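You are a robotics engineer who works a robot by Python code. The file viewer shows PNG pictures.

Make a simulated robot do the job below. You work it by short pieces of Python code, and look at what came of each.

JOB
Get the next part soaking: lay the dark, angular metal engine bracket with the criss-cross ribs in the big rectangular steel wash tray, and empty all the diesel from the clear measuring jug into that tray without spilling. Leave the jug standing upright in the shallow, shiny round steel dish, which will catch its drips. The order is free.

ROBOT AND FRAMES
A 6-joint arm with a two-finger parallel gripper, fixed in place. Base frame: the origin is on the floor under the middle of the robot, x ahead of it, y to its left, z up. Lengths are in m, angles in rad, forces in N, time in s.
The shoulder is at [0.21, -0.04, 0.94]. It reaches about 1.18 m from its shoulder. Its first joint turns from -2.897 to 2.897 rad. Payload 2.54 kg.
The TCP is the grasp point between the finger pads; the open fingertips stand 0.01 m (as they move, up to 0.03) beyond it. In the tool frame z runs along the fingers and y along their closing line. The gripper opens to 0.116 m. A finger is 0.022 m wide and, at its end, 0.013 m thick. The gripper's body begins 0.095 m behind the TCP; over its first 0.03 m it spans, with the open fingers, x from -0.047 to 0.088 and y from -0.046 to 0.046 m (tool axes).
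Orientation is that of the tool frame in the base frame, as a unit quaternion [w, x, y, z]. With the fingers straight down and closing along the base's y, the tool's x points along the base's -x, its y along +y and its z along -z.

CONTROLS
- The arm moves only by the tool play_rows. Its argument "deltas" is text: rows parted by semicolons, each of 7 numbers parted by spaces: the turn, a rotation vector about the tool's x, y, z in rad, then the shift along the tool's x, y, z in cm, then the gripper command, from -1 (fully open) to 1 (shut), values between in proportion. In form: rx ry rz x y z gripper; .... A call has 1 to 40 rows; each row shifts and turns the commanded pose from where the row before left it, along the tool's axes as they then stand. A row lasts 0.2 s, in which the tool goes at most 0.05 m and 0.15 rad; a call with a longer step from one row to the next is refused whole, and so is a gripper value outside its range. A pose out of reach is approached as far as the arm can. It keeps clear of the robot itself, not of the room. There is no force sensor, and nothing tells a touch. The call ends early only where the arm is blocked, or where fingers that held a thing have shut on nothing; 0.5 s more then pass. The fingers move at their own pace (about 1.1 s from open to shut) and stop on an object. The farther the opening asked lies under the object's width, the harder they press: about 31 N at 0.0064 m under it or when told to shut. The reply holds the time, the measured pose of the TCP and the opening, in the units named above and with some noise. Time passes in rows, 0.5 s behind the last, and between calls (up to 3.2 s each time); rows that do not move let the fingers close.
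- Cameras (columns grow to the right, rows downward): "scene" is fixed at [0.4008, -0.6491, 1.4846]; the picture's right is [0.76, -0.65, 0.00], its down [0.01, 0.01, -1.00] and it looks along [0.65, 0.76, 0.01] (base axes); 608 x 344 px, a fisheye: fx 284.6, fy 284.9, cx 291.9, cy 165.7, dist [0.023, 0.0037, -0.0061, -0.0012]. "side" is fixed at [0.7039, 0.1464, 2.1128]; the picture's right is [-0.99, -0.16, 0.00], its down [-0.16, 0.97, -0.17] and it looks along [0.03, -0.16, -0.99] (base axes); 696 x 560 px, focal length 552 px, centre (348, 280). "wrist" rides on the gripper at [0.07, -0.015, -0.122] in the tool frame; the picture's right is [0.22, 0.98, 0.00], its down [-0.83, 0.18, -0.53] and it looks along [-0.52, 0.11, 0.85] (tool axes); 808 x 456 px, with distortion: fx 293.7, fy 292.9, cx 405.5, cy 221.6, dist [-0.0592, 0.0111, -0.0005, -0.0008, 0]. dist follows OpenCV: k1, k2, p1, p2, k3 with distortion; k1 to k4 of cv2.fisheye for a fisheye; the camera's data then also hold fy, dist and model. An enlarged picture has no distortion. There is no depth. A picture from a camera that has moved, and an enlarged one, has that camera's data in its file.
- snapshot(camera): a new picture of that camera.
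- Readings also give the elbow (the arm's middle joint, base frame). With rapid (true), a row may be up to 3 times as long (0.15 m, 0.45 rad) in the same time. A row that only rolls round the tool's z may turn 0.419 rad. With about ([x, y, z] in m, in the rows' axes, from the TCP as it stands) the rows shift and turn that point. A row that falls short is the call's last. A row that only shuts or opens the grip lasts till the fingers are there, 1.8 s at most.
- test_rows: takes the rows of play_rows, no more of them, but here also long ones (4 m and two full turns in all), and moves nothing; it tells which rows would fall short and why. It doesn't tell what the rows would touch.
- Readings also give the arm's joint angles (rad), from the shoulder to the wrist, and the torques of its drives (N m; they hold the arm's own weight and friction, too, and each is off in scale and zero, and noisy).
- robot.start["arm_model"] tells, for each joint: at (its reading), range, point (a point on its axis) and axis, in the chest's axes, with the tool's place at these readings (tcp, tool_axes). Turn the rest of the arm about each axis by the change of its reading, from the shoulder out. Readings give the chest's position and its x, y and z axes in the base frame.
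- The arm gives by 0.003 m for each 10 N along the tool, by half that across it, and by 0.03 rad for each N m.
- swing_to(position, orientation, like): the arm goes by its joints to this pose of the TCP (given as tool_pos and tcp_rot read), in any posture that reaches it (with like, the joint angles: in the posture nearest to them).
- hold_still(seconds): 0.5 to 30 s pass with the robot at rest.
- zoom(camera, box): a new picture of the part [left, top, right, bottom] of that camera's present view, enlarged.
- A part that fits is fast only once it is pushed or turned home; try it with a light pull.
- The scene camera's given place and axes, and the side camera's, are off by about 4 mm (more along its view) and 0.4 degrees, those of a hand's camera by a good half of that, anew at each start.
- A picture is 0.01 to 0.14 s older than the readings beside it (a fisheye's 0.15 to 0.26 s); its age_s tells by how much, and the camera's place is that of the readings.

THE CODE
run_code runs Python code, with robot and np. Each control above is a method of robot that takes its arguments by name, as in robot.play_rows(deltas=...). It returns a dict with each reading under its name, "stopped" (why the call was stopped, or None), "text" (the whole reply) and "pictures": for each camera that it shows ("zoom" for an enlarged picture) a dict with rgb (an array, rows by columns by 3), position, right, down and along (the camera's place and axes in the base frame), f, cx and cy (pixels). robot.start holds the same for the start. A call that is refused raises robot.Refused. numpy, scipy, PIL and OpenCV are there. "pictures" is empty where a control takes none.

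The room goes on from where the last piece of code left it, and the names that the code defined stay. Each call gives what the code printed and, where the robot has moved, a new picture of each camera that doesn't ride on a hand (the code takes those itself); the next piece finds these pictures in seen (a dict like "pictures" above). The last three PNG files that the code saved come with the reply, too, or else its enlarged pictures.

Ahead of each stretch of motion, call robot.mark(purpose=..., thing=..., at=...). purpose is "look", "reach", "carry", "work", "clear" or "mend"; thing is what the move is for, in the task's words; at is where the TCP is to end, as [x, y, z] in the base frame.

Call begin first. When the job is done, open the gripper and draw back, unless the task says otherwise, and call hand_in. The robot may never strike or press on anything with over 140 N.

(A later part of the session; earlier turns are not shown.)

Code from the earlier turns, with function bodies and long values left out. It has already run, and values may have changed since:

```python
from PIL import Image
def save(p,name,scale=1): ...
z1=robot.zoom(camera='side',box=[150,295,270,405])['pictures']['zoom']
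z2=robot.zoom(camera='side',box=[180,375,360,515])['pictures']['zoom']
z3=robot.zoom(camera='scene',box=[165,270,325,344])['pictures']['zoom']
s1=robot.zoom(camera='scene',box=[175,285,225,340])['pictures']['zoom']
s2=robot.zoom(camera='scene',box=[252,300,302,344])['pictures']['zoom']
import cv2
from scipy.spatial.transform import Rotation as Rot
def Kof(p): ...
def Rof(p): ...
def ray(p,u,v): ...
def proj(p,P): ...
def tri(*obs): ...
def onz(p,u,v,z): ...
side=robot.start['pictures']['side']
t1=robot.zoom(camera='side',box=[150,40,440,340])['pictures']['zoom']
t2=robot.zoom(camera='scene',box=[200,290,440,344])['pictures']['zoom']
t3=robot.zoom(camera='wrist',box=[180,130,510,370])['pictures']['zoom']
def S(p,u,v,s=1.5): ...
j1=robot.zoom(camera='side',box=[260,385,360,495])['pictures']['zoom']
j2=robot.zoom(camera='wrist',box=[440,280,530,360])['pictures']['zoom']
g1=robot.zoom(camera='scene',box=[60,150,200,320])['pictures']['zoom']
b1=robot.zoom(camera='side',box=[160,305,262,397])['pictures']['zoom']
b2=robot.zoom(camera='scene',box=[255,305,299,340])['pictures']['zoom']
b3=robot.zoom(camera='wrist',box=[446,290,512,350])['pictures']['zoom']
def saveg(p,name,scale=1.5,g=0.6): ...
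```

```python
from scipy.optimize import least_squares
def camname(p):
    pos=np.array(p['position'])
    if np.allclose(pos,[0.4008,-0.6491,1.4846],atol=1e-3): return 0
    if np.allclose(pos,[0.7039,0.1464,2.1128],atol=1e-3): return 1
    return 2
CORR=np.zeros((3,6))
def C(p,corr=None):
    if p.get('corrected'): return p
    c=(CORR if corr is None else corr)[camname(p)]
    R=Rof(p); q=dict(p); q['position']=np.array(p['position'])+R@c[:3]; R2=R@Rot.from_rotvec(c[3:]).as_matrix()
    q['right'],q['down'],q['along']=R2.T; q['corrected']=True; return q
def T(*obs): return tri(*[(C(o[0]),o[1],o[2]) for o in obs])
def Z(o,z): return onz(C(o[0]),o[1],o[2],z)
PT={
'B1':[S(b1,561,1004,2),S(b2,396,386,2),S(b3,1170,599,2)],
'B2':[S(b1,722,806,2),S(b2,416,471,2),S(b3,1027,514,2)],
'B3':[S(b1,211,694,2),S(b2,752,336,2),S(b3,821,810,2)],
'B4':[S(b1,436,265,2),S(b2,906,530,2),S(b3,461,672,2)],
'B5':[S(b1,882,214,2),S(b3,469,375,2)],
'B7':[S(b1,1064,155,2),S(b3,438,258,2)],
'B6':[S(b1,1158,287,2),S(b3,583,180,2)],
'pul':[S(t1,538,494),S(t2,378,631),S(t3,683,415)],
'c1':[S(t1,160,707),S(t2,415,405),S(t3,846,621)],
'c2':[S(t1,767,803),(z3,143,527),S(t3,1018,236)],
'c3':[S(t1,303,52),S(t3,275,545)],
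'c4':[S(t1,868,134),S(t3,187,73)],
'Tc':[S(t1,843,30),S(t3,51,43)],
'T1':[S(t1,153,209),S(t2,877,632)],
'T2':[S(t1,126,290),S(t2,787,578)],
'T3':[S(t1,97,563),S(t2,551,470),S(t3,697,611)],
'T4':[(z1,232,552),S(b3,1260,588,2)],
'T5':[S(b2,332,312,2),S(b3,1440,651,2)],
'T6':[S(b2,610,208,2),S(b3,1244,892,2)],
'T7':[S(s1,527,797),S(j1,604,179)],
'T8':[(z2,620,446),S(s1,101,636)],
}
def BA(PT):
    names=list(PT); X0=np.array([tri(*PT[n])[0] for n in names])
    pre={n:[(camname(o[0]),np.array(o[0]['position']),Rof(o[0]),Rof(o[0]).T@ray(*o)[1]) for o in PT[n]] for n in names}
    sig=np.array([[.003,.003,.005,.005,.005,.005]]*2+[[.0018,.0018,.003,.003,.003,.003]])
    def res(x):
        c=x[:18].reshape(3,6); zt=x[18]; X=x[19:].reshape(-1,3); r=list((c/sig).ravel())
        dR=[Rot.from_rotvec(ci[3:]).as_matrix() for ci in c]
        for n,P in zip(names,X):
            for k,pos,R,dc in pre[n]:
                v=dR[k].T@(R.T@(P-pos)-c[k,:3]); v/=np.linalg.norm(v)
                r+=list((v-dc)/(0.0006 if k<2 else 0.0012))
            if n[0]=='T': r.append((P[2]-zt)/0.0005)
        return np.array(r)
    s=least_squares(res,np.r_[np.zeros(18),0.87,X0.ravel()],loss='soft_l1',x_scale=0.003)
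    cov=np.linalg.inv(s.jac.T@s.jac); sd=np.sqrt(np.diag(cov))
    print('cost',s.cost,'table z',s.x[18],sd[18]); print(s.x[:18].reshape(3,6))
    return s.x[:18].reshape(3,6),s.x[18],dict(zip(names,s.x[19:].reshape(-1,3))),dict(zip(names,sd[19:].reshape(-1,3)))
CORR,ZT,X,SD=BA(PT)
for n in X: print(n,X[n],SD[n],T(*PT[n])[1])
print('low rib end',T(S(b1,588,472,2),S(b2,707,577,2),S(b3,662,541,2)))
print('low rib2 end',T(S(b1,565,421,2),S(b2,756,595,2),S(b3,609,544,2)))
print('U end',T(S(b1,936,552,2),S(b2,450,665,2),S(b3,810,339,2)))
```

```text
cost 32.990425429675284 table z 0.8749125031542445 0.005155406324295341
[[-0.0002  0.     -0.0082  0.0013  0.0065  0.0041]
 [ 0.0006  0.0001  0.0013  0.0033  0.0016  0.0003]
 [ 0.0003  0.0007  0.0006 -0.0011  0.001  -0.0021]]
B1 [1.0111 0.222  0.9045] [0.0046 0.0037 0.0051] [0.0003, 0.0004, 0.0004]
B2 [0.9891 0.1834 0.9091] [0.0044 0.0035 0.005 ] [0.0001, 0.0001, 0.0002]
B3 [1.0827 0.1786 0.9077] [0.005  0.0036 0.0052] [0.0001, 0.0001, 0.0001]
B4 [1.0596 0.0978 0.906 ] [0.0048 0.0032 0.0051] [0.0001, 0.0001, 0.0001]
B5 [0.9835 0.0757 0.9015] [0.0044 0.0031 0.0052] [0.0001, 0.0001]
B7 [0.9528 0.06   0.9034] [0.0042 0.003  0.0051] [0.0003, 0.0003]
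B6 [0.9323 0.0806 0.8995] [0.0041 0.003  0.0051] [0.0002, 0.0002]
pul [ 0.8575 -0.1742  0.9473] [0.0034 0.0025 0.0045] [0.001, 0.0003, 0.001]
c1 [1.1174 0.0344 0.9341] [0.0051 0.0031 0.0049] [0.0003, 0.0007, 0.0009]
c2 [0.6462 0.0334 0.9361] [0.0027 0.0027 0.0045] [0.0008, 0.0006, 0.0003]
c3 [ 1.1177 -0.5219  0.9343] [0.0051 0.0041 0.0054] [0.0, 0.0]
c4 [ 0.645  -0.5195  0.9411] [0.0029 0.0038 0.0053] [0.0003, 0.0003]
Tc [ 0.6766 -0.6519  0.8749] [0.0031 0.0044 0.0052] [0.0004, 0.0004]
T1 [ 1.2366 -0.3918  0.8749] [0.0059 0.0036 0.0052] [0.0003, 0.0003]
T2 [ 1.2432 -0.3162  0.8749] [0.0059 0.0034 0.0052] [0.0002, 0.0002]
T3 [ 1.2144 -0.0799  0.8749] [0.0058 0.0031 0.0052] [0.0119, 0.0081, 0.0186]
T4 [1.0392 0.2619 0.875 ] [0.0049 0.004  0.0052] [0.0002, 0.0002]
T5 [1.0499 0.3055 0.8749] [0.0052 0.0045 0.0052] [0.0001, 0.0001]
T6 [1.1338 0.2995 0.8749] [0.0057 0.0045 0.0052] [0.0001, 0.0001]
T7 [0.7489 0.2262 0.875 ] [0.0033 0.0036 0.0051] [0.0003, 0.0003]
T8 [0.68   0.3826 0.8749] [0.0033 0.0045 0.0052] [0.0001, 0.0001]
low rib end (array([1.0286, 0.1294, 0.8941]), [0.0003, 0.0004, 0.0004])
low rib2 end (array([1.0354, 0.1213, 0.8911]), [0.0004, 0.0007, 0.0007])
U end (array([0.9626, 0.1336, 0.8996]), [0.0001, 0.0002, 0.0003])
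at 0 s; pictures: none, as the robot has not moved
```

```python
PT['T3']=PT['T3'][:2]
CORR,ZT,X,SD=BA(PT)
for n in X: print(n,X[n],T(*PT[n])[1])
def fitcirc(obs,x0,zfix=None):
    rs=[ray(C(o[0]),o[1],o[2]) for o in obs]
    def res(x):
        z=x[2] if zfix is None else zfix
        return [np.linalg.norm((o+d*(z-o[2])/d[2])[:2]-x[:2])-x[3] for o,d in rs]
    s=least_squares(res,x0); 
    if zfix is not None: s.x[2]=zfix
    return s.x,np.abs(s.fun).max()
rimobs=[S(j1,*a) for a in [(286,470),(308,370),(380,273),(470,230),(560,226),(737,350),(763,480),(747,560),(299,560)]]+[S(s1,*a) for a in [(231,235),(260,273),(330,294),(400,297),(500,278),(600,237),(661,165),(630,113)]]
liqobs=[S(j1,*a) for a in [(374,420),(553,237),(731,420),(550,605)]]+[S(s1,*a) for a in [(266,630),(380,692),(500,670),(624,560),(500,485),(350,520)]]
botobs=[S(s1,*a) for a in [(266,735),(330,788),(400,795),(500,773),(600,712)]]
dishobs=[(z2,*a) for a in [(54,320),(195,172),(332,315),(190,461),(94,420),(290,214)]]+[S(s1,*a) for a in [(652,305),(700,375),(800,395),(900,390),(740,215),(880,168)]]+[S(s2,77,180)]
dishb=[(z2,*a) for a in [(90,308),(204,191),(318,308),(204,427)]]+[S(s1,*a) for a in [(692,358),(760,300),(840,272),(900,265)]]
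def jugfit():
    print('rim',fitcirc(rimobs,[.75,.3,1.03,.06]))
    print('liq',fitcirc(liqobs,[.75,.3,.91,.05]))
    print('bot',fitcirc(botobs,[.75,.3,.87,.05],ZT))
    print('dish',fitcirc(dishobs,[.92,.35,.91,.07]))
    print('dishb',fitcirc(dishb,[.92,.35,.88,.06]))
jugfit()
h1=robot.zoom(camera='scene',box=[190,292,222,332])['pictures']['zoom']
def savec(p,name,scale=2,lo=2,hi=98):
    a=np.asarray(p['rgb']).astype(float); l,h=np.percentile(a,[lo,hi]); save({'rgb':np.clip((a-l)/(h-l),0,1)*255},name,scale)
savec(h1,'h1.png')
a=np.asarray(h1['rgb']).astype(float); a=cv2.GaussianBlur(a,(0,0),1); r=a[...,2]/(a[...,0]+1); savec({'rgb':np.dstack([r]*3)},'h2.png',2,5,99.5)
```

```text
cost 7.654913349584143 table z 0.8750122168245816 0.005164947970421178
[[-0.0002  0.0002 -0.0081  0.0012  0.0062  0.004 ]
 [ 0.0004  0.0002  0.0014  0.0034  0.0019 -0.0001]
 [ 0.0002  0.0007  0.0003 -0.0008  0.0009 -0.002 ]]
B1 [1.0108 0.2219 0.9045] [0.0003, 0.0004, 0.0003]
B2 [0.9888 0.1833 0.9091] [0.0, 0.0001, 0.0001]
B3 [1.0823 0.1785 0.9078] [0.0, 0.0001, 0.0001]
B4 [1.0592 0.0977 0.906 ] [0.0, 0.0001, 0.0001]
B5 [0.9832 0.0756 0.9015] [0.0002, 0.0002]
B7 [0.9525 0.0599 0.9034] [0.0004, 0.0004]
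B6 [0.932  0.0805 0.8995] [0.0002, 0.0002]
pul [ 0.8573 -0.1742  0.9474] [0.001, 0.0003, 0.0009]
c1 [1.117  0.0344 0.9342] [0.0003, 0.0008, 0.001]
c2 [0.6459 0.0333 0.9362] [0.0008, 0.0007, 0.0002]
c3 [ 1.1177 -0.5221  0.9341] [0.0001, 0.0001]
c4 [ 0.6449 -0.5199  0.9408] [0.0003, 0.0003]
Tc [ 0.6764 -0.652   0.875 ] [0.0005, 0.0005]
T1 [ 1.2363 -0.3917  0.875 ] [0.0003, 0.0003]
T2 [ 1.2429 -0.3161  0.875 ] [0.0001, 0.0001]
T3 [ 1.2141 -0.0795  0.875 ] [0.0004, 0.0004]
T4 [1.0388 0.2617 0.875 ] [0.0002, 0.0002]
T5 [1.0494 0.3053 0.875 ] [0.0001, 0.0001]
T6 [1.1333 0.2992 0.875 ] [0.0001, 0.0001]
T7 [0.7486 0.226  0.8751] [0.0003, 0.0003]
T8 [0.6797 0.3824 0.875 ] [0.0001, 0.0001]
rim (array([0.7511, 0.2893, 1.0202, 0.0599]), np.float64(0.0008544319885991983))
liq (array([0.7504, 0.2904, 0.9047, 0.0497]), np.float64(0.0020775492091634484))
bot (array([0.7529, 0.2924, 0.875 , 0.0516]), np.float64(0.00019357421672590996))
dish (array([0.919 , 0.3447, 0.9158, 0.0747]), np.float64(0.002409377078080921))
dishb (array([0.9179, 0.3449, 0.8873, 0.063 ]), np.float64(0.0008093638283821827))
at 0 s; pictures: h1.png, h2.png
```

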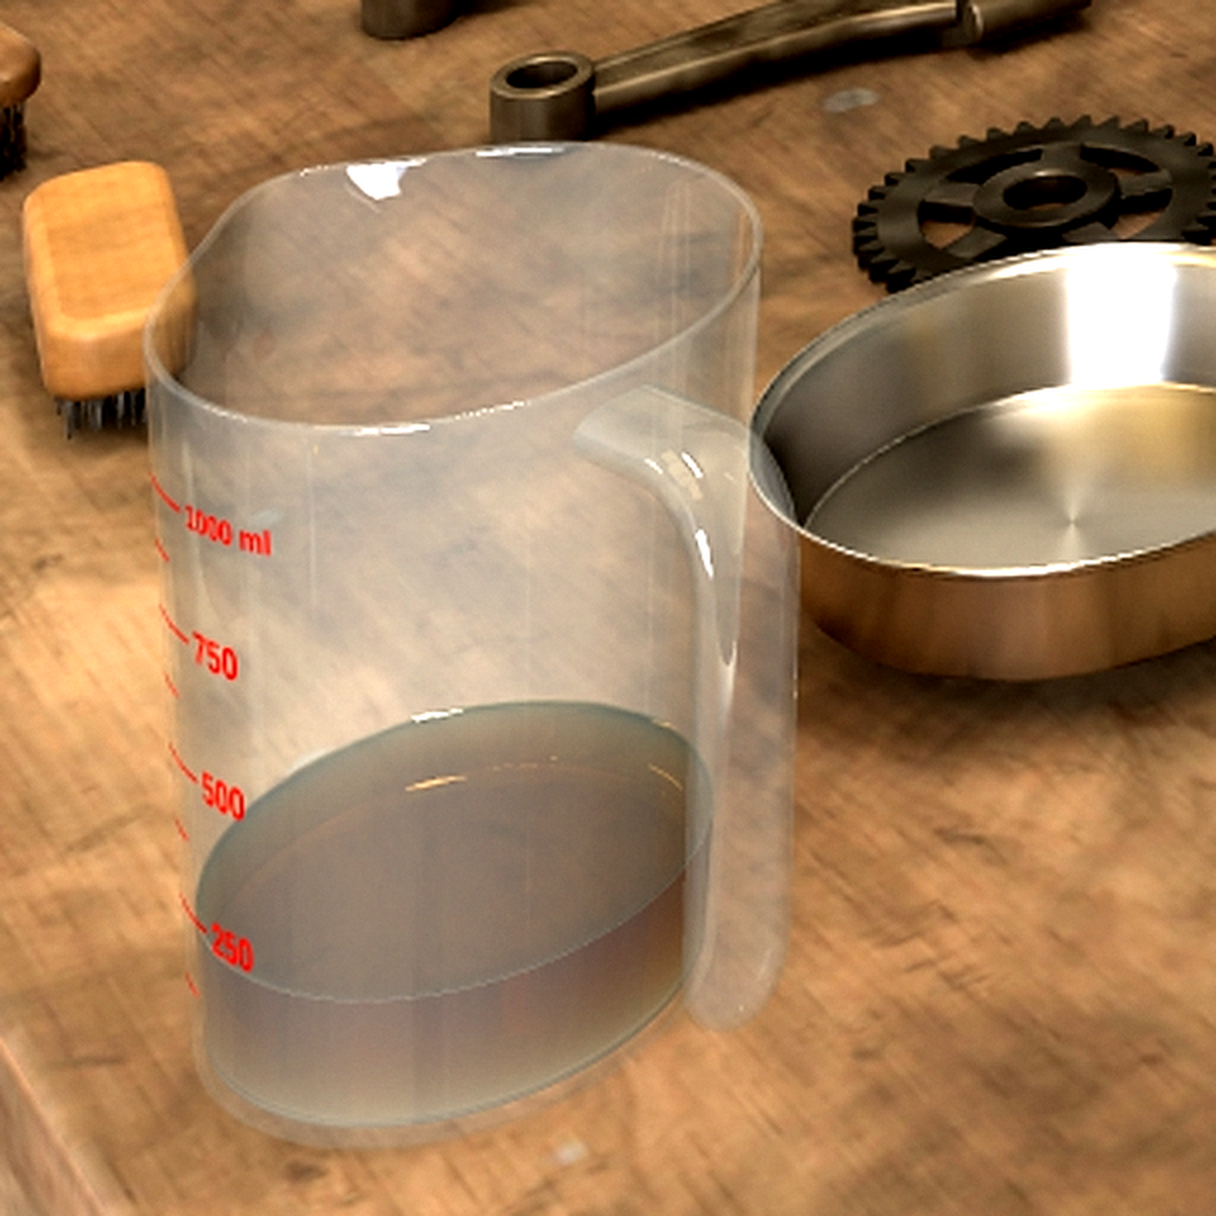

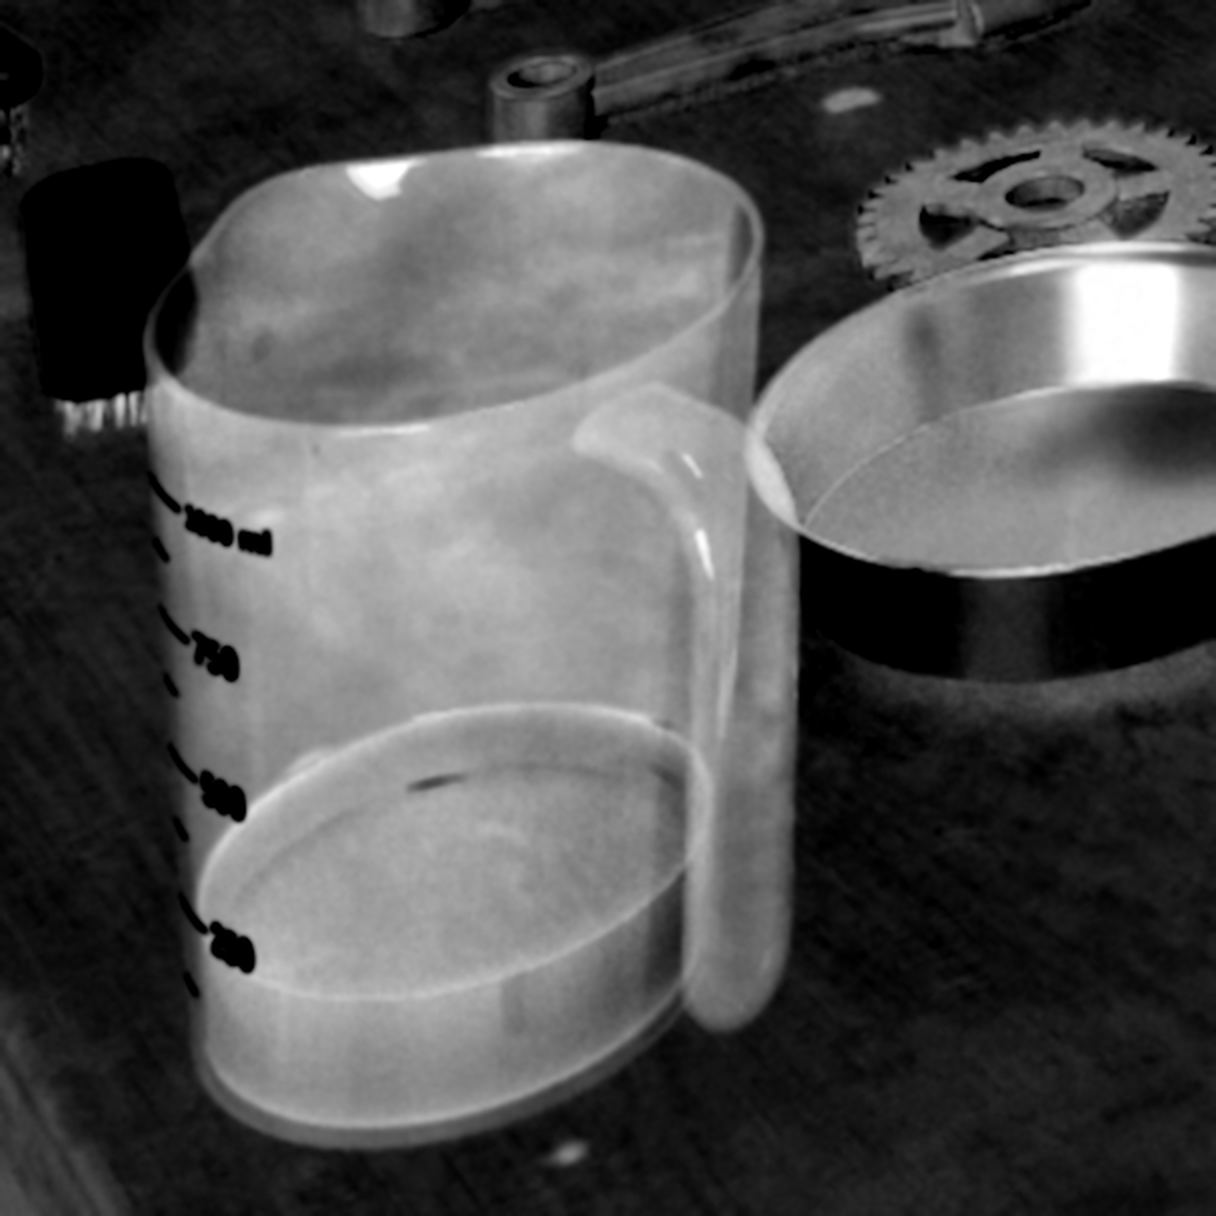

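```python
print('root',Z(S(j1,518,228),1.01),'corner',Z(S(j1,514,100),1.005),'outer',Z(S(j1,515,56),0.985),'spout',Z(S(j1,530,771),1.02))
print('width',Z(S(j1,476,200),1.008),Z(S(j1,560,200),1.008))
print('root tri',T(S(j1,518,230),S(h1,612,415,2)))
print('tip tri',T(S(j1,541,73),S(h1,728,1020,2)))
JC=np.array([0.751,0.2895]); sp=Z(S(j1,530,771),1.02)[:2]; hc=Z(S(j1,514,100),1.005)[:2]
dS=(sp-hc)/np.linalg.norm(sp-hc); print('spout dir',dS,np.degrees(np.arctan2(dS[1],dS[0])),np.linalg.norm(sp-JC))
nS=np.array([dS[1],-dS[0],0])
def onplane(o,P,n):
    a,d=ray(C(o[0]),o[1],o[2]); return a+d*((P-a)@n)/(d@n)
for off,pts in ((-0.0105,[(573,440),(620,467),(660,495),(685,545),(692,620),(692,750),(688,900),(685,990)]),(0.0105,[(650,383),(710,408),(760,440),(790,500),(799,600),(796,750),(790,930)])):
    for a in pts:
        P=onplane(S(h1,*a,2),np.r_[JC,1]+nS*off,nS); print(off,a,'r',round(-(P[:2]-JC)@dS,4),'z',round(P[2],4))
print('shelf',Z((side,118,0),1.5),Z((side,0,440),1.5))
print(robot.test_rows(deltas='0 0 0 -30 37 30 -1'))
```

```text
root [0.7634 0.2326 1.01  ] corner [0.7702 0.2016 1.005 ] outer [0.773  0.1914 0.985 ] spout [0.7377 0.3599 1.02  ]
width [0.7753 0.2276 1.008 ] [0.7541 0.2242 1.008 ]
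root tri (array([0.7617, 0.2336, 1.0105]), [0.0017, 0.0017])
tip tri (array([0.7693, 0.1983, 0.9051]), [0.0007, 0.0007])
spout dir [-0.2007  0.9796] 101.5794960215391 0.07164011887471394
-0.0105 (573, 440) r 0.0553 z 1.0089
-0.0105 (620, 467) r 0.0711 z 1.0086
-0.0105 (660, 495) r 0.0842 z 1.0075
-0.0105 (685, 545) r 0.0923 z 1.0005
-0.0105 (692, 620) r 0.0945 z 0.987
-0.0105 (692, 750) r 0.0946 z 0.9622
-0.0105 (688, 900) r 0.0933 z 0.9332
-0.0105 (685, 990) r 0.0924 z 0.9157
0.0105 (650, 383) r 0.0501 z 1.0098
0.0105 (710, 408) r 0.0702 z 1.0111
0.0105 (760, 440) r 0.0866 z 1.0099
0.0105 (790, 500) r 0.0963 z 1.0013
0.0105 (799, 600) r 0.0991 z 0.9829
0.0105 (796, 750) r 0.0982 z 0.9535
0.0105 (790, 930) r 0.0963 z 0.918
shelf [ 1.0541 -0.2583  1.5   ] [1.0589 0.2725 1.5   ]
{'stopped': None, 'text': 'every row is in reach', 'every row is in reach': '', 'pictures': {}}
at 0 s; pictures: scene, side
```

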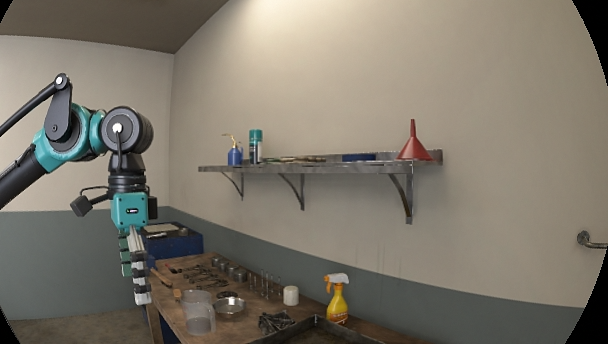

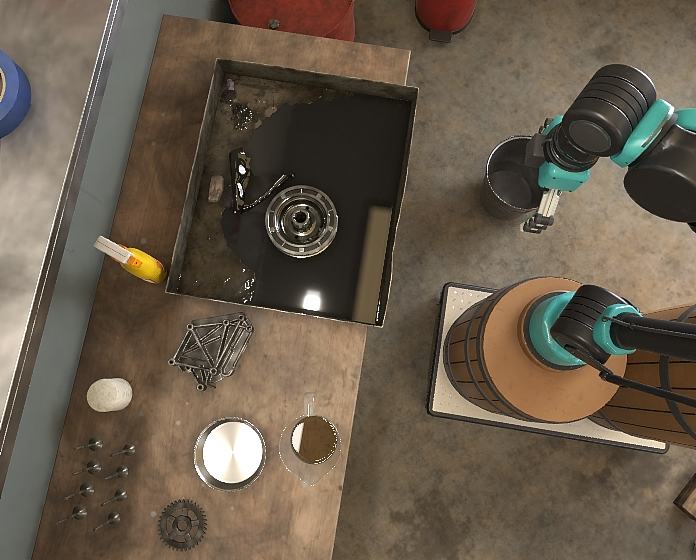

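```python
from scipy.spatial.transform import Slerp
from scipy.interpolate import BSpline
def q2R(q): return Rot.from_quat([q[1],q[2],q[3],q[0]]).as_matrix()
def Rz(a): return Rot.from_rotvec([0,0,a]).as_matrix()
rad=np.radians
def gcmd(w): return float(np.clip(1-2*w/0.116,-1,1))
CUR={'p':np.array(robot.start['tool_pos']),'R':q2R(robot.start['tcp_rot']),'g':-1.}
def torows(poses,cur=None):
    cur=cur or CUR; p,R=cur['p'],cur['R']; rows=[]
    for P,Q,g in poses:
        rows.append(np.r_[Rot.from_matrix(R.T@Q).as_rotvec(),R.T@(P-p)*100,g]); p,R=P,Q
    return np.array(rows)
def txt(rows): return '; '.join(' '.join('%.5f'%v for v in r) for r in rows)
def test(poses):
    rows=torows(poses); print(len(rows),'rows, max step cm',np.linalg.norm(rows[:,3:6],axis=1).max().round(2),'rad',np.linalg.norm(rows[:,:3],axis=1).max().round(3),robot.test_rows(deltas=txt(rows))['text'])
LOG=[]
def play(poses):
    r=robot.play_rows(deltas=txt(torows(poses)))
    CUR['p'],CUR['R'],CUR['g']=poses[-1]
    LOG.append({k:v for k,v in r.items() if k!='pictures'})
    print(r['text']); print('stopped',r['stopped'],'pos err',np.array(r['tool_pos'])-CUR['p'],'rot err',Rot.from_matrix(q2R(r['tcp_rot'])@CUR['R'].T).as_rotvec())
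    return r
def prof(n,ramp=0.3):
    t=np.linspace(0,1,2001); v=np.sin(np.clip(np.minimum(t,1-t)/ramp,0,1)*np.pi/2)**2
    s=np.r_[0,np.cumsum((v[1:]+v[:-1])/2)]; return np.interp(np.arange(1,n+1)/n,t,s/s[-1])
def sm(x,a=0,b=1):
    x=np.clip((x-a)/(b-a),0,1); return x*x*(3-2*x)
def curve(ctrl,s):
    ctrl=np.array(ctrl,float); k=min(3,len(ctrl)-1); m=len(ctrl)-k
    c=BSpline(np.r_[[0]*k,np.linspace(0,1,m+1),[1]*k],ctrl,k)(np.linspace(0,1,1001))
    L=np.r_[0,np.cumsum(np.linalg.norm(np.diff(c,axis=0),axis=1))]+np.arange(1001)*1e-12
    return np.array([np.interp(s*L[-1],L,c[:,i]) for i in range(3)]).T
def path(ctrl,R1,g1,n,rs=(0,1),gs=(0,1),ramp=0.3,cur=None):
    cur=cur or CUR; s=prof(n,ramp); P=curve([cur['p']]+list(ctrl),s)
    sl=Slerp([0,1],Rot.from_matrix([cur['R'],R1]))
    return [(P[i],sl(float(s[i] if rs==(0,1) else sm(s[i],*rs))).as_matrix(),cur['g']+(g1-cur['g'])*float(sm(s[i],*gs))) for i in range(n)]
def toolR(z,x):
    z=np.array(z,float);z/=np.linalg.norm(z);x=np.array(x,float);x-=z*(x@z);x/=np.linalg.norm(x);return np.c_[x,np.cross(z,x),z]
# jug frame: origin base centre, x to the spout, z up
A=rad(20); R_jt=toolR([np.sin(A),0,-np.cos(A)],[1,0,0]); p_jt=np.array([-0.095,0,0.103]); LIP=np.array([0.072,0,0.145])
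def jugR(yaw,tilt): return Rz(yaw)@Rot.from_rotvec([0,tilt,0]).as_matrix()
def from_base(b,yaw,tilt=0): R=jugR(yaw,tilt); return np.array(b)+R@p_jt,R@R_jt
def from_lip(l,yaw,tilt): R=jugR(yaw,tilt); return np.array(l)+R@(p_jt-LIP),R@R_jt
JY=rad(101.6)
pg,Rg=from_base(np.r_[JC,ZT],JY); pre=pg-Rg[:,2]*0.10
print(pg,pre)
keys=[(pre,Rg,0),(pg,Rg,0),(*from_base(np.r_[JC,ZT+.12],JY),1)]+[(*from_lip([0.79,-0.37,z],rad(70),rad(t)),1) for t,z in((0,1.13),(30,1.09),(60,1.02),(90,0.98),(115,0.98),(60,1.03),(0,1.13))]+[(*from_base([0.919,0.345,z],rad(70)),1) for z in (1.0,0.88)]
test(keys)
print('dish centre',T((z2,204,308),S(h1,1073,522,2)))
P1=path([[0.62,-0.02,1.29],pre-Rg[:,2]*0.12,pre],Rg,gcmd(0.066),18,gs=(0.4,0.9)); test(P1)
```

```text
[0.7701 0.1964 0.978 ] [0.777  0.1629 1.072 ]
12 rows, max step cm 79.77 rad 1.405 every row is in reach
dish centre (array([0.9185, 0.3448, 0.8869]), [0.0, 0.0])
18 rows, max step cm 4.31 rad 0.112 every row is in reach
at 0 s; pictures: scene, side
```

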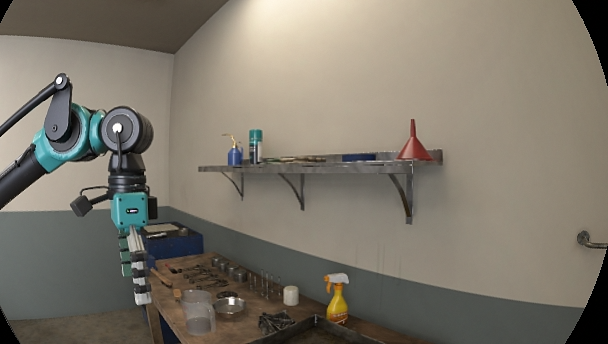

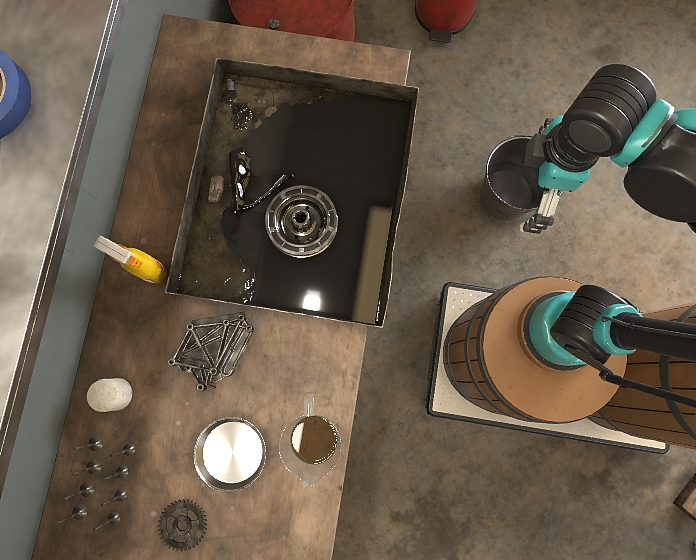

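```python
robot.mark(purpose='reach',thing='clear measuring jug',at=[float(v) for v in pg])
r=play(P1)
w1=robot.snapshot(camera='wrist')['pictures']['wrist']
def jugmodel():
    th=np.linspace(0,2*np.pi,73); L=[]
    rr=0.06+0.012*np.exp(-(((th+np.pi)%(2*np.pi)-np.pi)/0.35)**2)
    L.append(np.c_[rr*np.cos(th),rr*np.sin(th),th*0+.145]); L.append(np.c_[.05*np.cos(th),.05*np.sin(th),th*0])
    for o in (-.0107,.0107): L.append(np.array([[-r,o,z-0.875] for r,z in [(.059,1.009),(.075,1.009),(.086,1.008),(.094,1.0),(.096,.985),(.096,.95),(.094,.905)]]))
    return L
def overlay(p,lines,name,scale=2,g=0.8):
    im=cv2.resize(((np.asarray(p['rgb'])/255.)**g*255).astype(np.uint8),None,fx=scale,fy=scale,interpolation=cv2.INTER_CUBIC)
    for l in lines:
        uv=(proj(C(p),l)+.5)*scale-.5
        if len(uv)==1: cv2.drawMarker(im,tuple(int(round(v)) for v in uv[0]),(255,0,0),cv2.MARKER_CROSS,12,1)
        else: cv2.polylines(im,[np.round(uv*16).astype(np.int32)],False,(255,255,0),1,cv2.LINE_AA,4)
    Image.fromarray(im).save(name)
JM=[np.r_[JC,ZT]+l@jugR(JY,0).T for l in jugmodel()]
overlay(w1,JM+[[X[n]] for n in X if n not in('c3','c4','Tc','T1','T2','pul')],'w1.png'); save(w1,'w1raw.png',2)
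```

```text
clock: 4.8
tool_pos: [0.7787, 0.1643, 1.0743]
tcp_rot: [-0.133, 0.622, 0.764, 0.109]
finger_gap: 0.0659
joint angles: [-0.209, 0.244, 0.0, 1.738, 0.344, 1.569, 1.574]
joint torques: [-1.16, -23.66, 0.37, -14.81, 0.65, 0.05, -0.01]
elbow: [0.3124, -0.0187, 1.3706]
joints allow a turn about the tool's z of: [1.396, -4.538]
chest position: [0.2109, -0.0003, 0.9382]
chest axes: [[1.0, 0.0, -0.0008], [0.0, 1.0, -0.0001], [0.0008, 0.0001, 1.0]]
stopped None pos err [0.0017 0.0014 0.0023] rot err [-0.0032 -0.0018  0.0015]
at 5 s; pictures: scene, side, w1.png, w1raw.png
```

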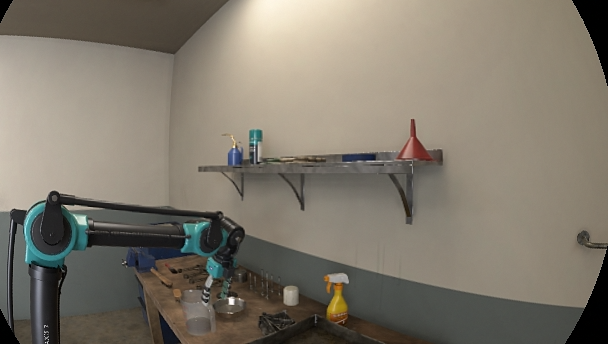

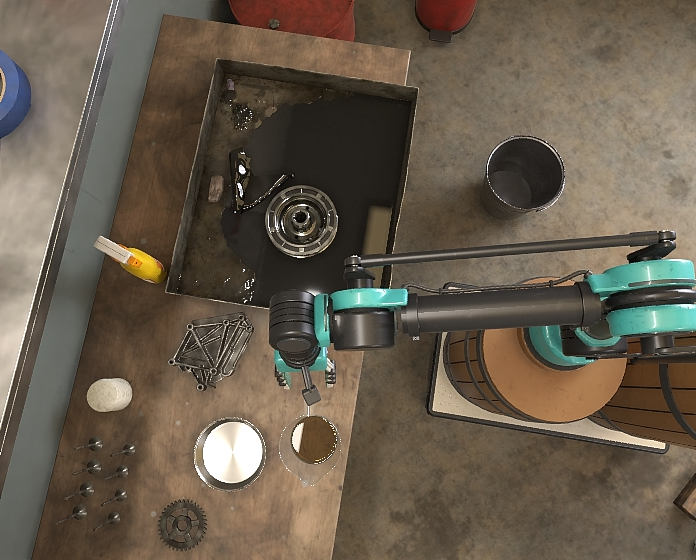

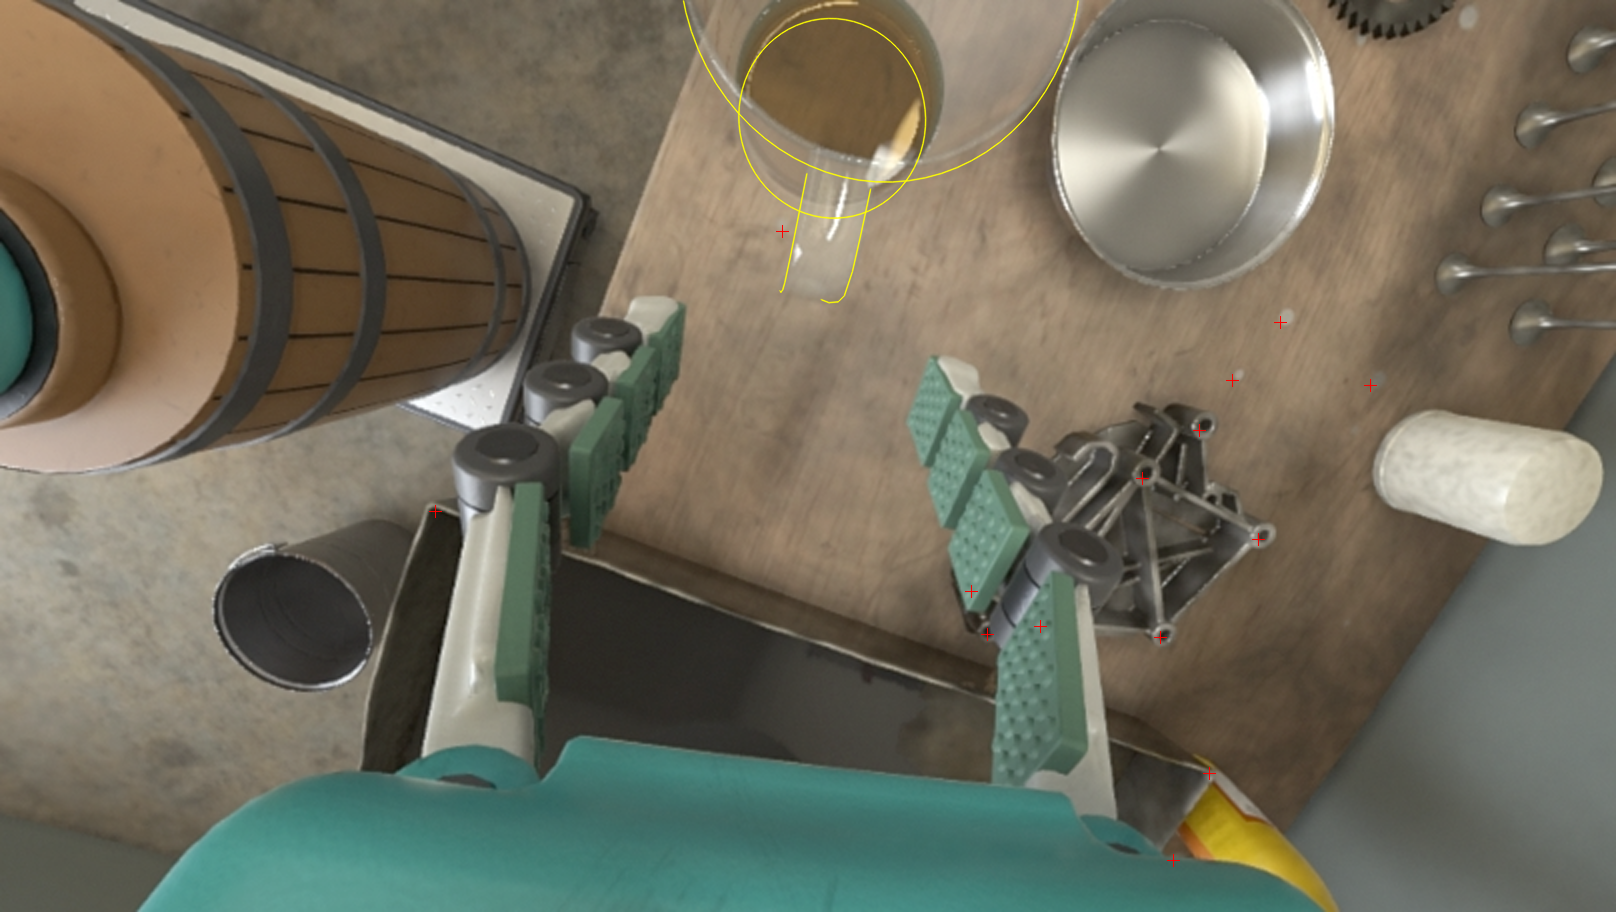

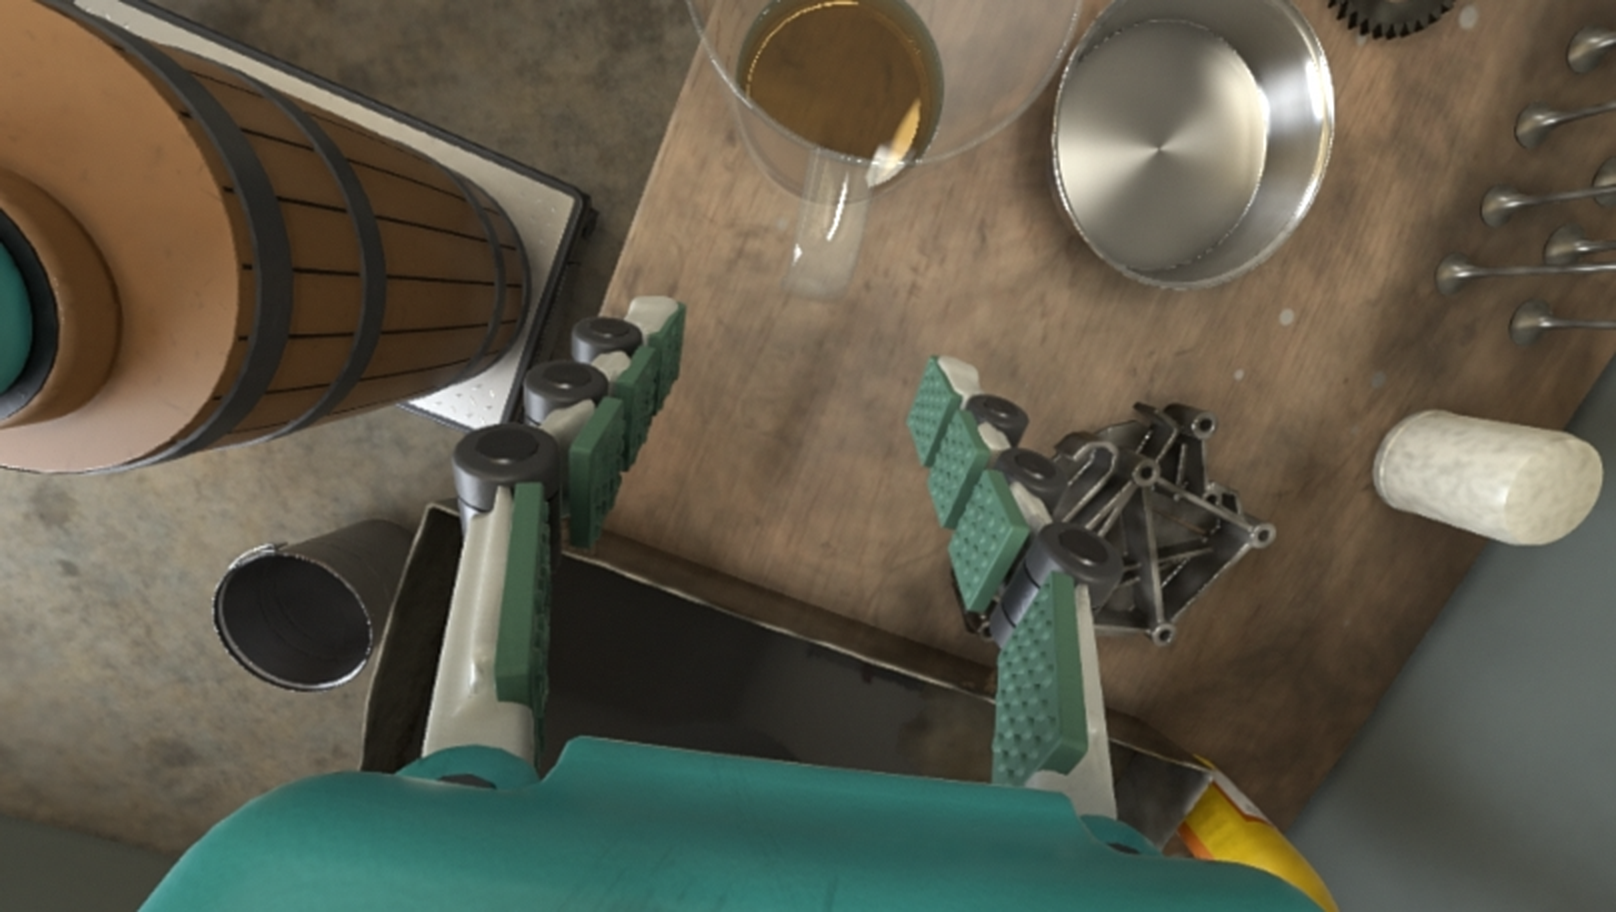

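```python
for n,a in {'B1':(1204,425),'B2':(1146,474),'B3':(1262,535),'B4':(1163,634),'T4':(1239,374),'T5':(1286,317),'T6':(1378,380),'c1':(1212,770),'c2':(428,505)}.items(): PT[n].append(S(w1,*a,2))
PT['dish']=[(z2,204,308),S(h1,1073,522,2),S(w1,1160,150,2)]
CORR,ZT,X,SD=BA(PT)
for n in X: print(n,X[n],SD[n],T(*PT[n])[1])
rimobs+=[S(w1,*a,2) for a in [(692,10),(735,92),(820,150),(910,165),(1000,133),(1060,60)]]
botobs+=[S(w1,*a,2) for a in [(745,140),(790,194),(880,195)]]
dishobs+=[S(w1,*a,2) for a in [(1052,140),(1180,290),(1335,110),(1090,245),(1290,228)]]
jugfit()
f1=robot.zoom(camera='wrist',box=[300,60,510,250])['pictures']['zoom']
f2=robot.zoom(camera='scene',box=[185,255,245,325])['pictures']['zoom']
save(f1,'f1.png',2);save(f2,'f2.png',2)
print(w1['position'],f1['position'],w1['along'],f1['along'])
```

```text
cost 12.365916045905408 table z 0.8785633469782914 0.003306737936268332
[[-0.001  -0.0005 -0.0041  0.0025  0.0056  0.0037]
 [ 0.0006  0.0002  0.001   0.002   0.0003 -0.001 ]
 [ 0.0016  0.0018  0.0014 -0.0044  0.0018 -0.0044]]
B1 [1.0111 0.2239 0.908 ] [0.0017 0.0016 0.0033] [0.0003, 0.0002, 0.0004, 0.0002]
B2 [0.9892 0.1852 0.9129] [0.0016 0.0015 0.0032] [0.0001, 0.0001, 0.0003, 0.0003]
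B3 [1.0826 0.1809 0.9111] [0.0018 0.0016 0.0033] [0.0001, 0.0001, 0.0002, 0.0003]
B4 [1.0596 0.1003 0.9092] [0.0016 0.0014 0.0032] [0.0001, 0.0001, 0.0003, 0.0004]
B5 [0.9838 0.0781 0.9049] [0.0016 0.0014 0.0036] [0.0002, 0.0002]
B7 [0.9533 0.0624 0.9066] [0.0015 0.0013 0.0036] [0.0004, 0.0004]
B6 [0.9328 0.0828 0.9027] [0.0015 0.0013 0.0036] [0.0003, 0.0003]
pul [ 0.8583 -0.1712  0.9504] [0.0012 0.0011 0.003 ] [0.001, 0.0004, 0.0008]
c1 [1.1177 0.0374 0.9371] [0.0018 0.0014 0.0031] [0.0001, 0.0007, 0.0008, 0.0004]
c2 [0.6468 0.035  0.9397] [0.0009 0.0012 0.0028] [0.0008, 0.0008, 0.0008, 0.0005]
c3 [ 1.1179 -0.517   0.9387] [0.0025 0.002  0.0036] [0.0001, 0.0001]
c4 [ 0.6471 -0.5156  0.9443] [0.0018 0.0022 0.0039] [0.0004, 0.0004]
Tc [ 0.6789 -0.6471  0.8786] [0.0021 0.0022 0.0033] [0.0004, 0.0004]
T1 [ 1.2366 -0.3877  0.8785] [0.0026 0.0017 0.0033] [0.0003, 0.0003]
T2 [ 1.2432 -0.3123  0.8785] [0.0025 0.0016 0.0033] [0.0001, 0.0001]
T3 [ 1.2144 -0.0763  0.8786] [0.0022 0.0015 0.0033] [0.0004, 0.0004]
T4 [1.0395 0.2643 0.8787] [0.0018 0.0018 0.0034] [0.0004, 0.0003, 0.0004]
T5 [1.0499 0.3073 0.8786] [0.0019 0.0019 0.0034] [0.0001, 0.0003, 0.0002]
T6 [1.1342 0.3019 0.8786] [0.0022 0.002  0.0034] [0.0002, 0.0005, 0.0005]
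T7 [0.7496 0.2278 0.8786] [0.0013 0.0018 0.0033] [0.0002, 0.0002]
T8 [0.6808 0.3838 0.8785] [0.0016 0.0023 0.0033] [0.0, 0.0]
dish [0.9194 0.3464 0.8907] [0.0017 0.0021 0.0035] [0.0003, 0.0002, 0.0005]
rim (array([0.7521, 0.2912, 1.0231, 0.0597]), np.float64(0.0010852167798189802))
liq (array([0.7514, 0.292 , 0.9081, 0.0496]), np.float64(0.002050589989730768))
bot (array([0.7525, 0.2927, 0.8786, 0.0502]), np.float64(0.000906233384421147))
dish (array([0.9195, 0.3466, 0.9192, 0.0747]), np.float64(0.002512284830504072))
dishb (array([0.9185, 0.3467, 0.891 , 0.0628]), np.float64(0.0007460681342479972))
[0.7573 0.1855 1.2117] [0.7573 0.1855 1.2117] [ 0.1526 -0.1794 -0.9719] [ 0.1526 -0.1794 -0.9719]
at 5 s; pictures: f1.png, f2.png
```

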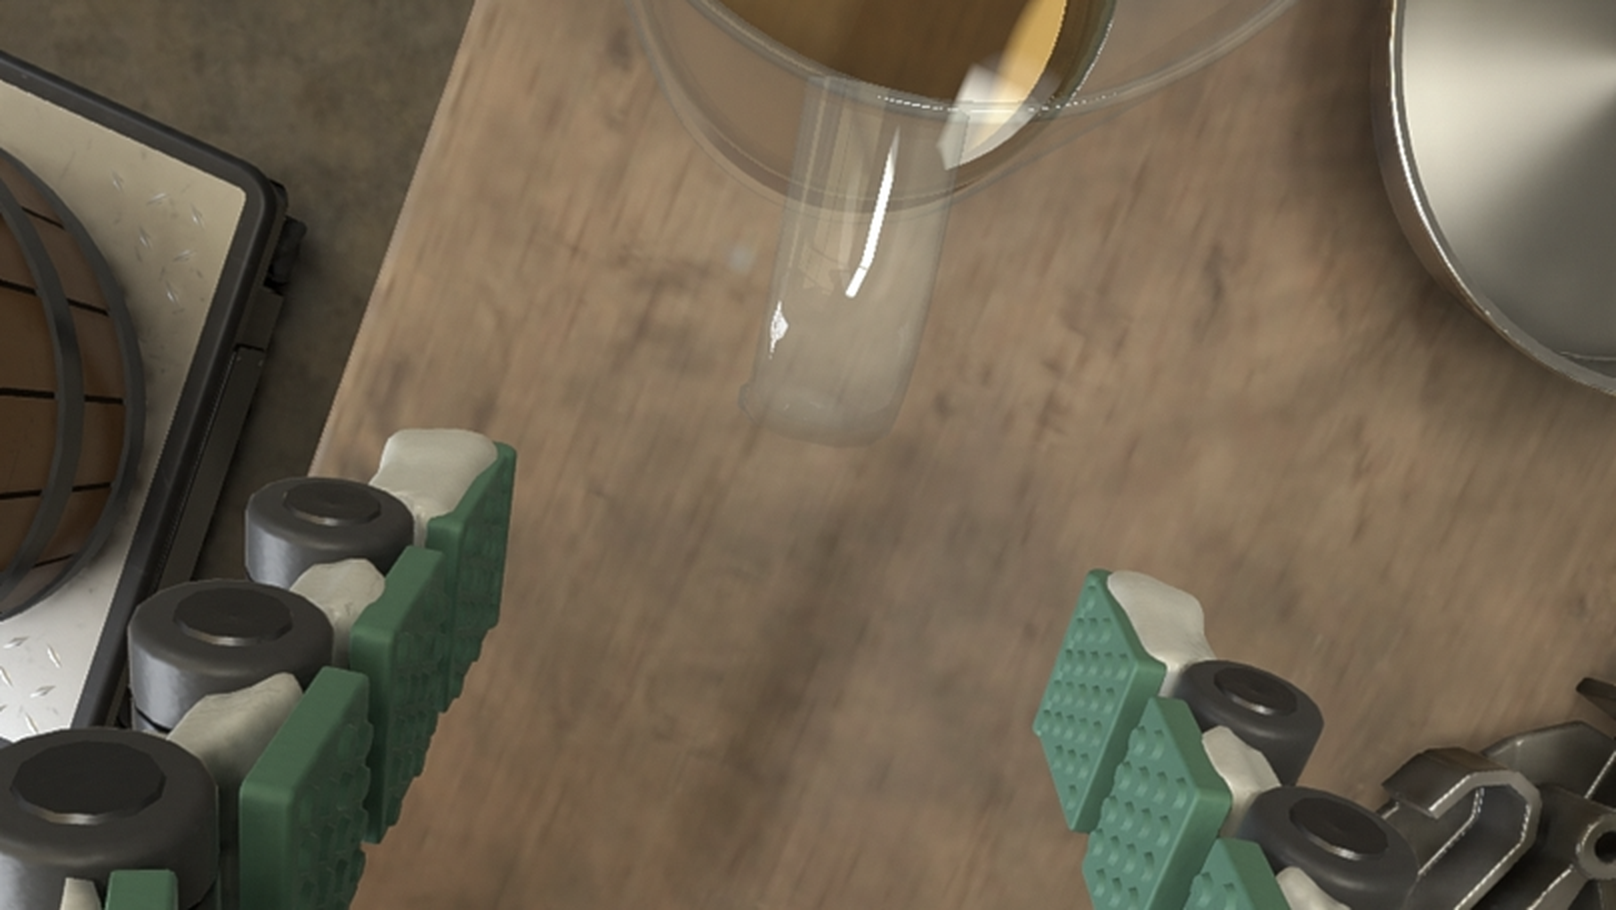

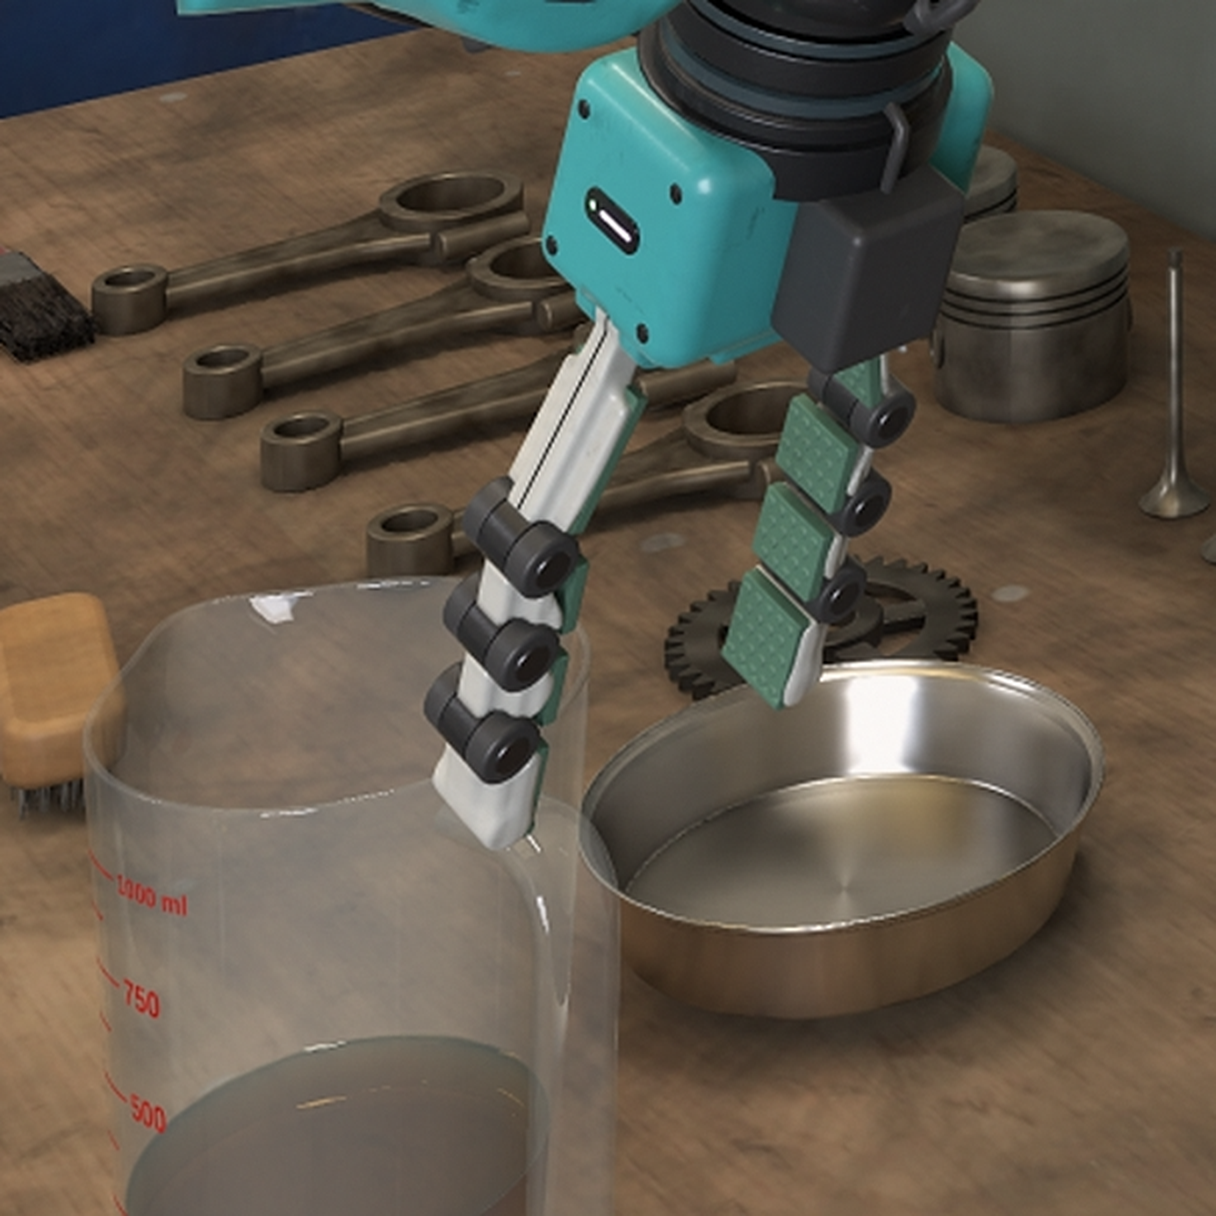

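```python
Rm=q2R(r['tcp_rot']); pm=np.array(r['tool_pos'])
def tool(P): return Rm.T@(P-pm)
for a,b in [((1096,571),(723,655)),((1034,728),(775,707)),((1143,660),(750,572)),((1072,828),(803,622))]:
    P,e=T(S(f1,*a,2),S(f2,*b,2)); print(tool(P),e)
for a,s in [((516,447),-1),((499,620),-1),((1096,571),1),((1034,728),1)]:
    print(a,tool(onplane(S(f1,*a,2),pm+Rm[:,1]*0.033*s,Rm[:,1])))
E=[Z(S(f1,*a,2),1.012) for a in [(808,80),(969,122),(772,270),(930,300)]]
for e in E: print(e,tool(e))
root=(E[0]+E[1])/2; mid=(E[2]+E[3])/2; print(root,mid,np.degrees(np.arctan2(*(root-mid)[1::-1])))
print('outer',Z(S(f1,820,442,2),0.995))
sp=Z(S(j1,530,771),1.023)[:2]; hc=Z(S(j1,514,100),1.009)[:2]; print(sp,hc,np.degrees(np.arctan2(*(sp-hc)[::-1])))
```

```text
[0.0107 0.0319 0.0287] [0.0006, 0.0006]
[-0.0107  0.0309  0.0273] [0.0005, 0.0005]
[0.0107 0.0333 0.0062] [0.0001, 0.0001]
[-0.0105  0.0326  0.0049] [0.0001, 0.0001]
(516, 447) [ 0.0181 -0.033   0.009 ]
(499, 620) [-0.0019 -0.033   0.0106]
(1096, 571) [0.0097 0.033  0.0304]
(1034, 728) [-0.0137  0.033   0.0323]
[0.7531 0.2341 1.012 ] [ 0.0481 -0.011   0.0835]
[0.775  0.2384 1.012 ] [0.0479 0.0114 0.0835]
[0.7582 0.2102 1.012 ] [ 0.0251 -0.0109  0.0752]
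[0.7798 0.2155 1.012 ] [0.0259 0.0114 0.0755]
[0.7641 0.2363 1.012 ] [0.769  0.2128 1.012 ] 101.83445029515974
outer [0.7746 0.1925 0.995 ]
[0.7385 0.3613] [0.771  0.2033] 101.62421487323195
at 5 s; pictures: none, as the robot has not moved
```

```python
def rebase(r):
    CUR['p']=np.array(r['tool_pos']); CUR['R']=q2R(r['tcp_rot'])
rebase(r)
JC=np.array([0.7524,0.2914])
pg,Rg=from_base(np.r_[JC,ZT],JY); pg=pg+Rg[:,1]*0.0012+np.r_[dS,0]*0.001
P2=path([pg],Rg,CUR['g'],7,ramp=0.45)+[(pg,Rg,gcmd(w)) for w in (0.048,0.034,0.024)]+[(pg,Rg,1.)]
robot.mark(purpose='reach',thing='clear measuring jug',at=[float(v) for v in pg])
r=play(P2)
w2=robot.snapshot(camera='wrist')['pictures']['wrist']; save(w2,'w2.png',2)
f3=robot.zoom(camera='scene',box=[180,275,240,340])['pictures']['zoom']; save(f3,'f3.png',2)
```

```text
clock: 8.8
tool_pos: [0.7723, 0.2004, 0.9795]
tcp_rot: [-0.134, 0.623, 0.763, 0.109]
finger_gap: 0.0219
joint angles: [-0.267, 0.307, 0.0, 1.967, 0.349, 1.55, 1.63]
joint torques: [-1.45, -24.7, 0.16, -14.33, 0.83, 0.19, -0.05]
elbow: [0.3381, -0.0035, 1.3651]
joints allow a turn about the tool's z of: [1.222, -4.538]
chest position: [0.2109, -0.0002, 0.9382]
chest axes: [[1.0, 0.0, -0.0009], [0.0, 1.0, -0.0002], [0.0009, 0.0002, 1.0]]
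stopped None pos err [-0.0002  0.0008 -0.0021] rot err [-0.002   0.0002 -0.001 ]
at 9 s; pictures: scene, side, w2.png, f3.png
```

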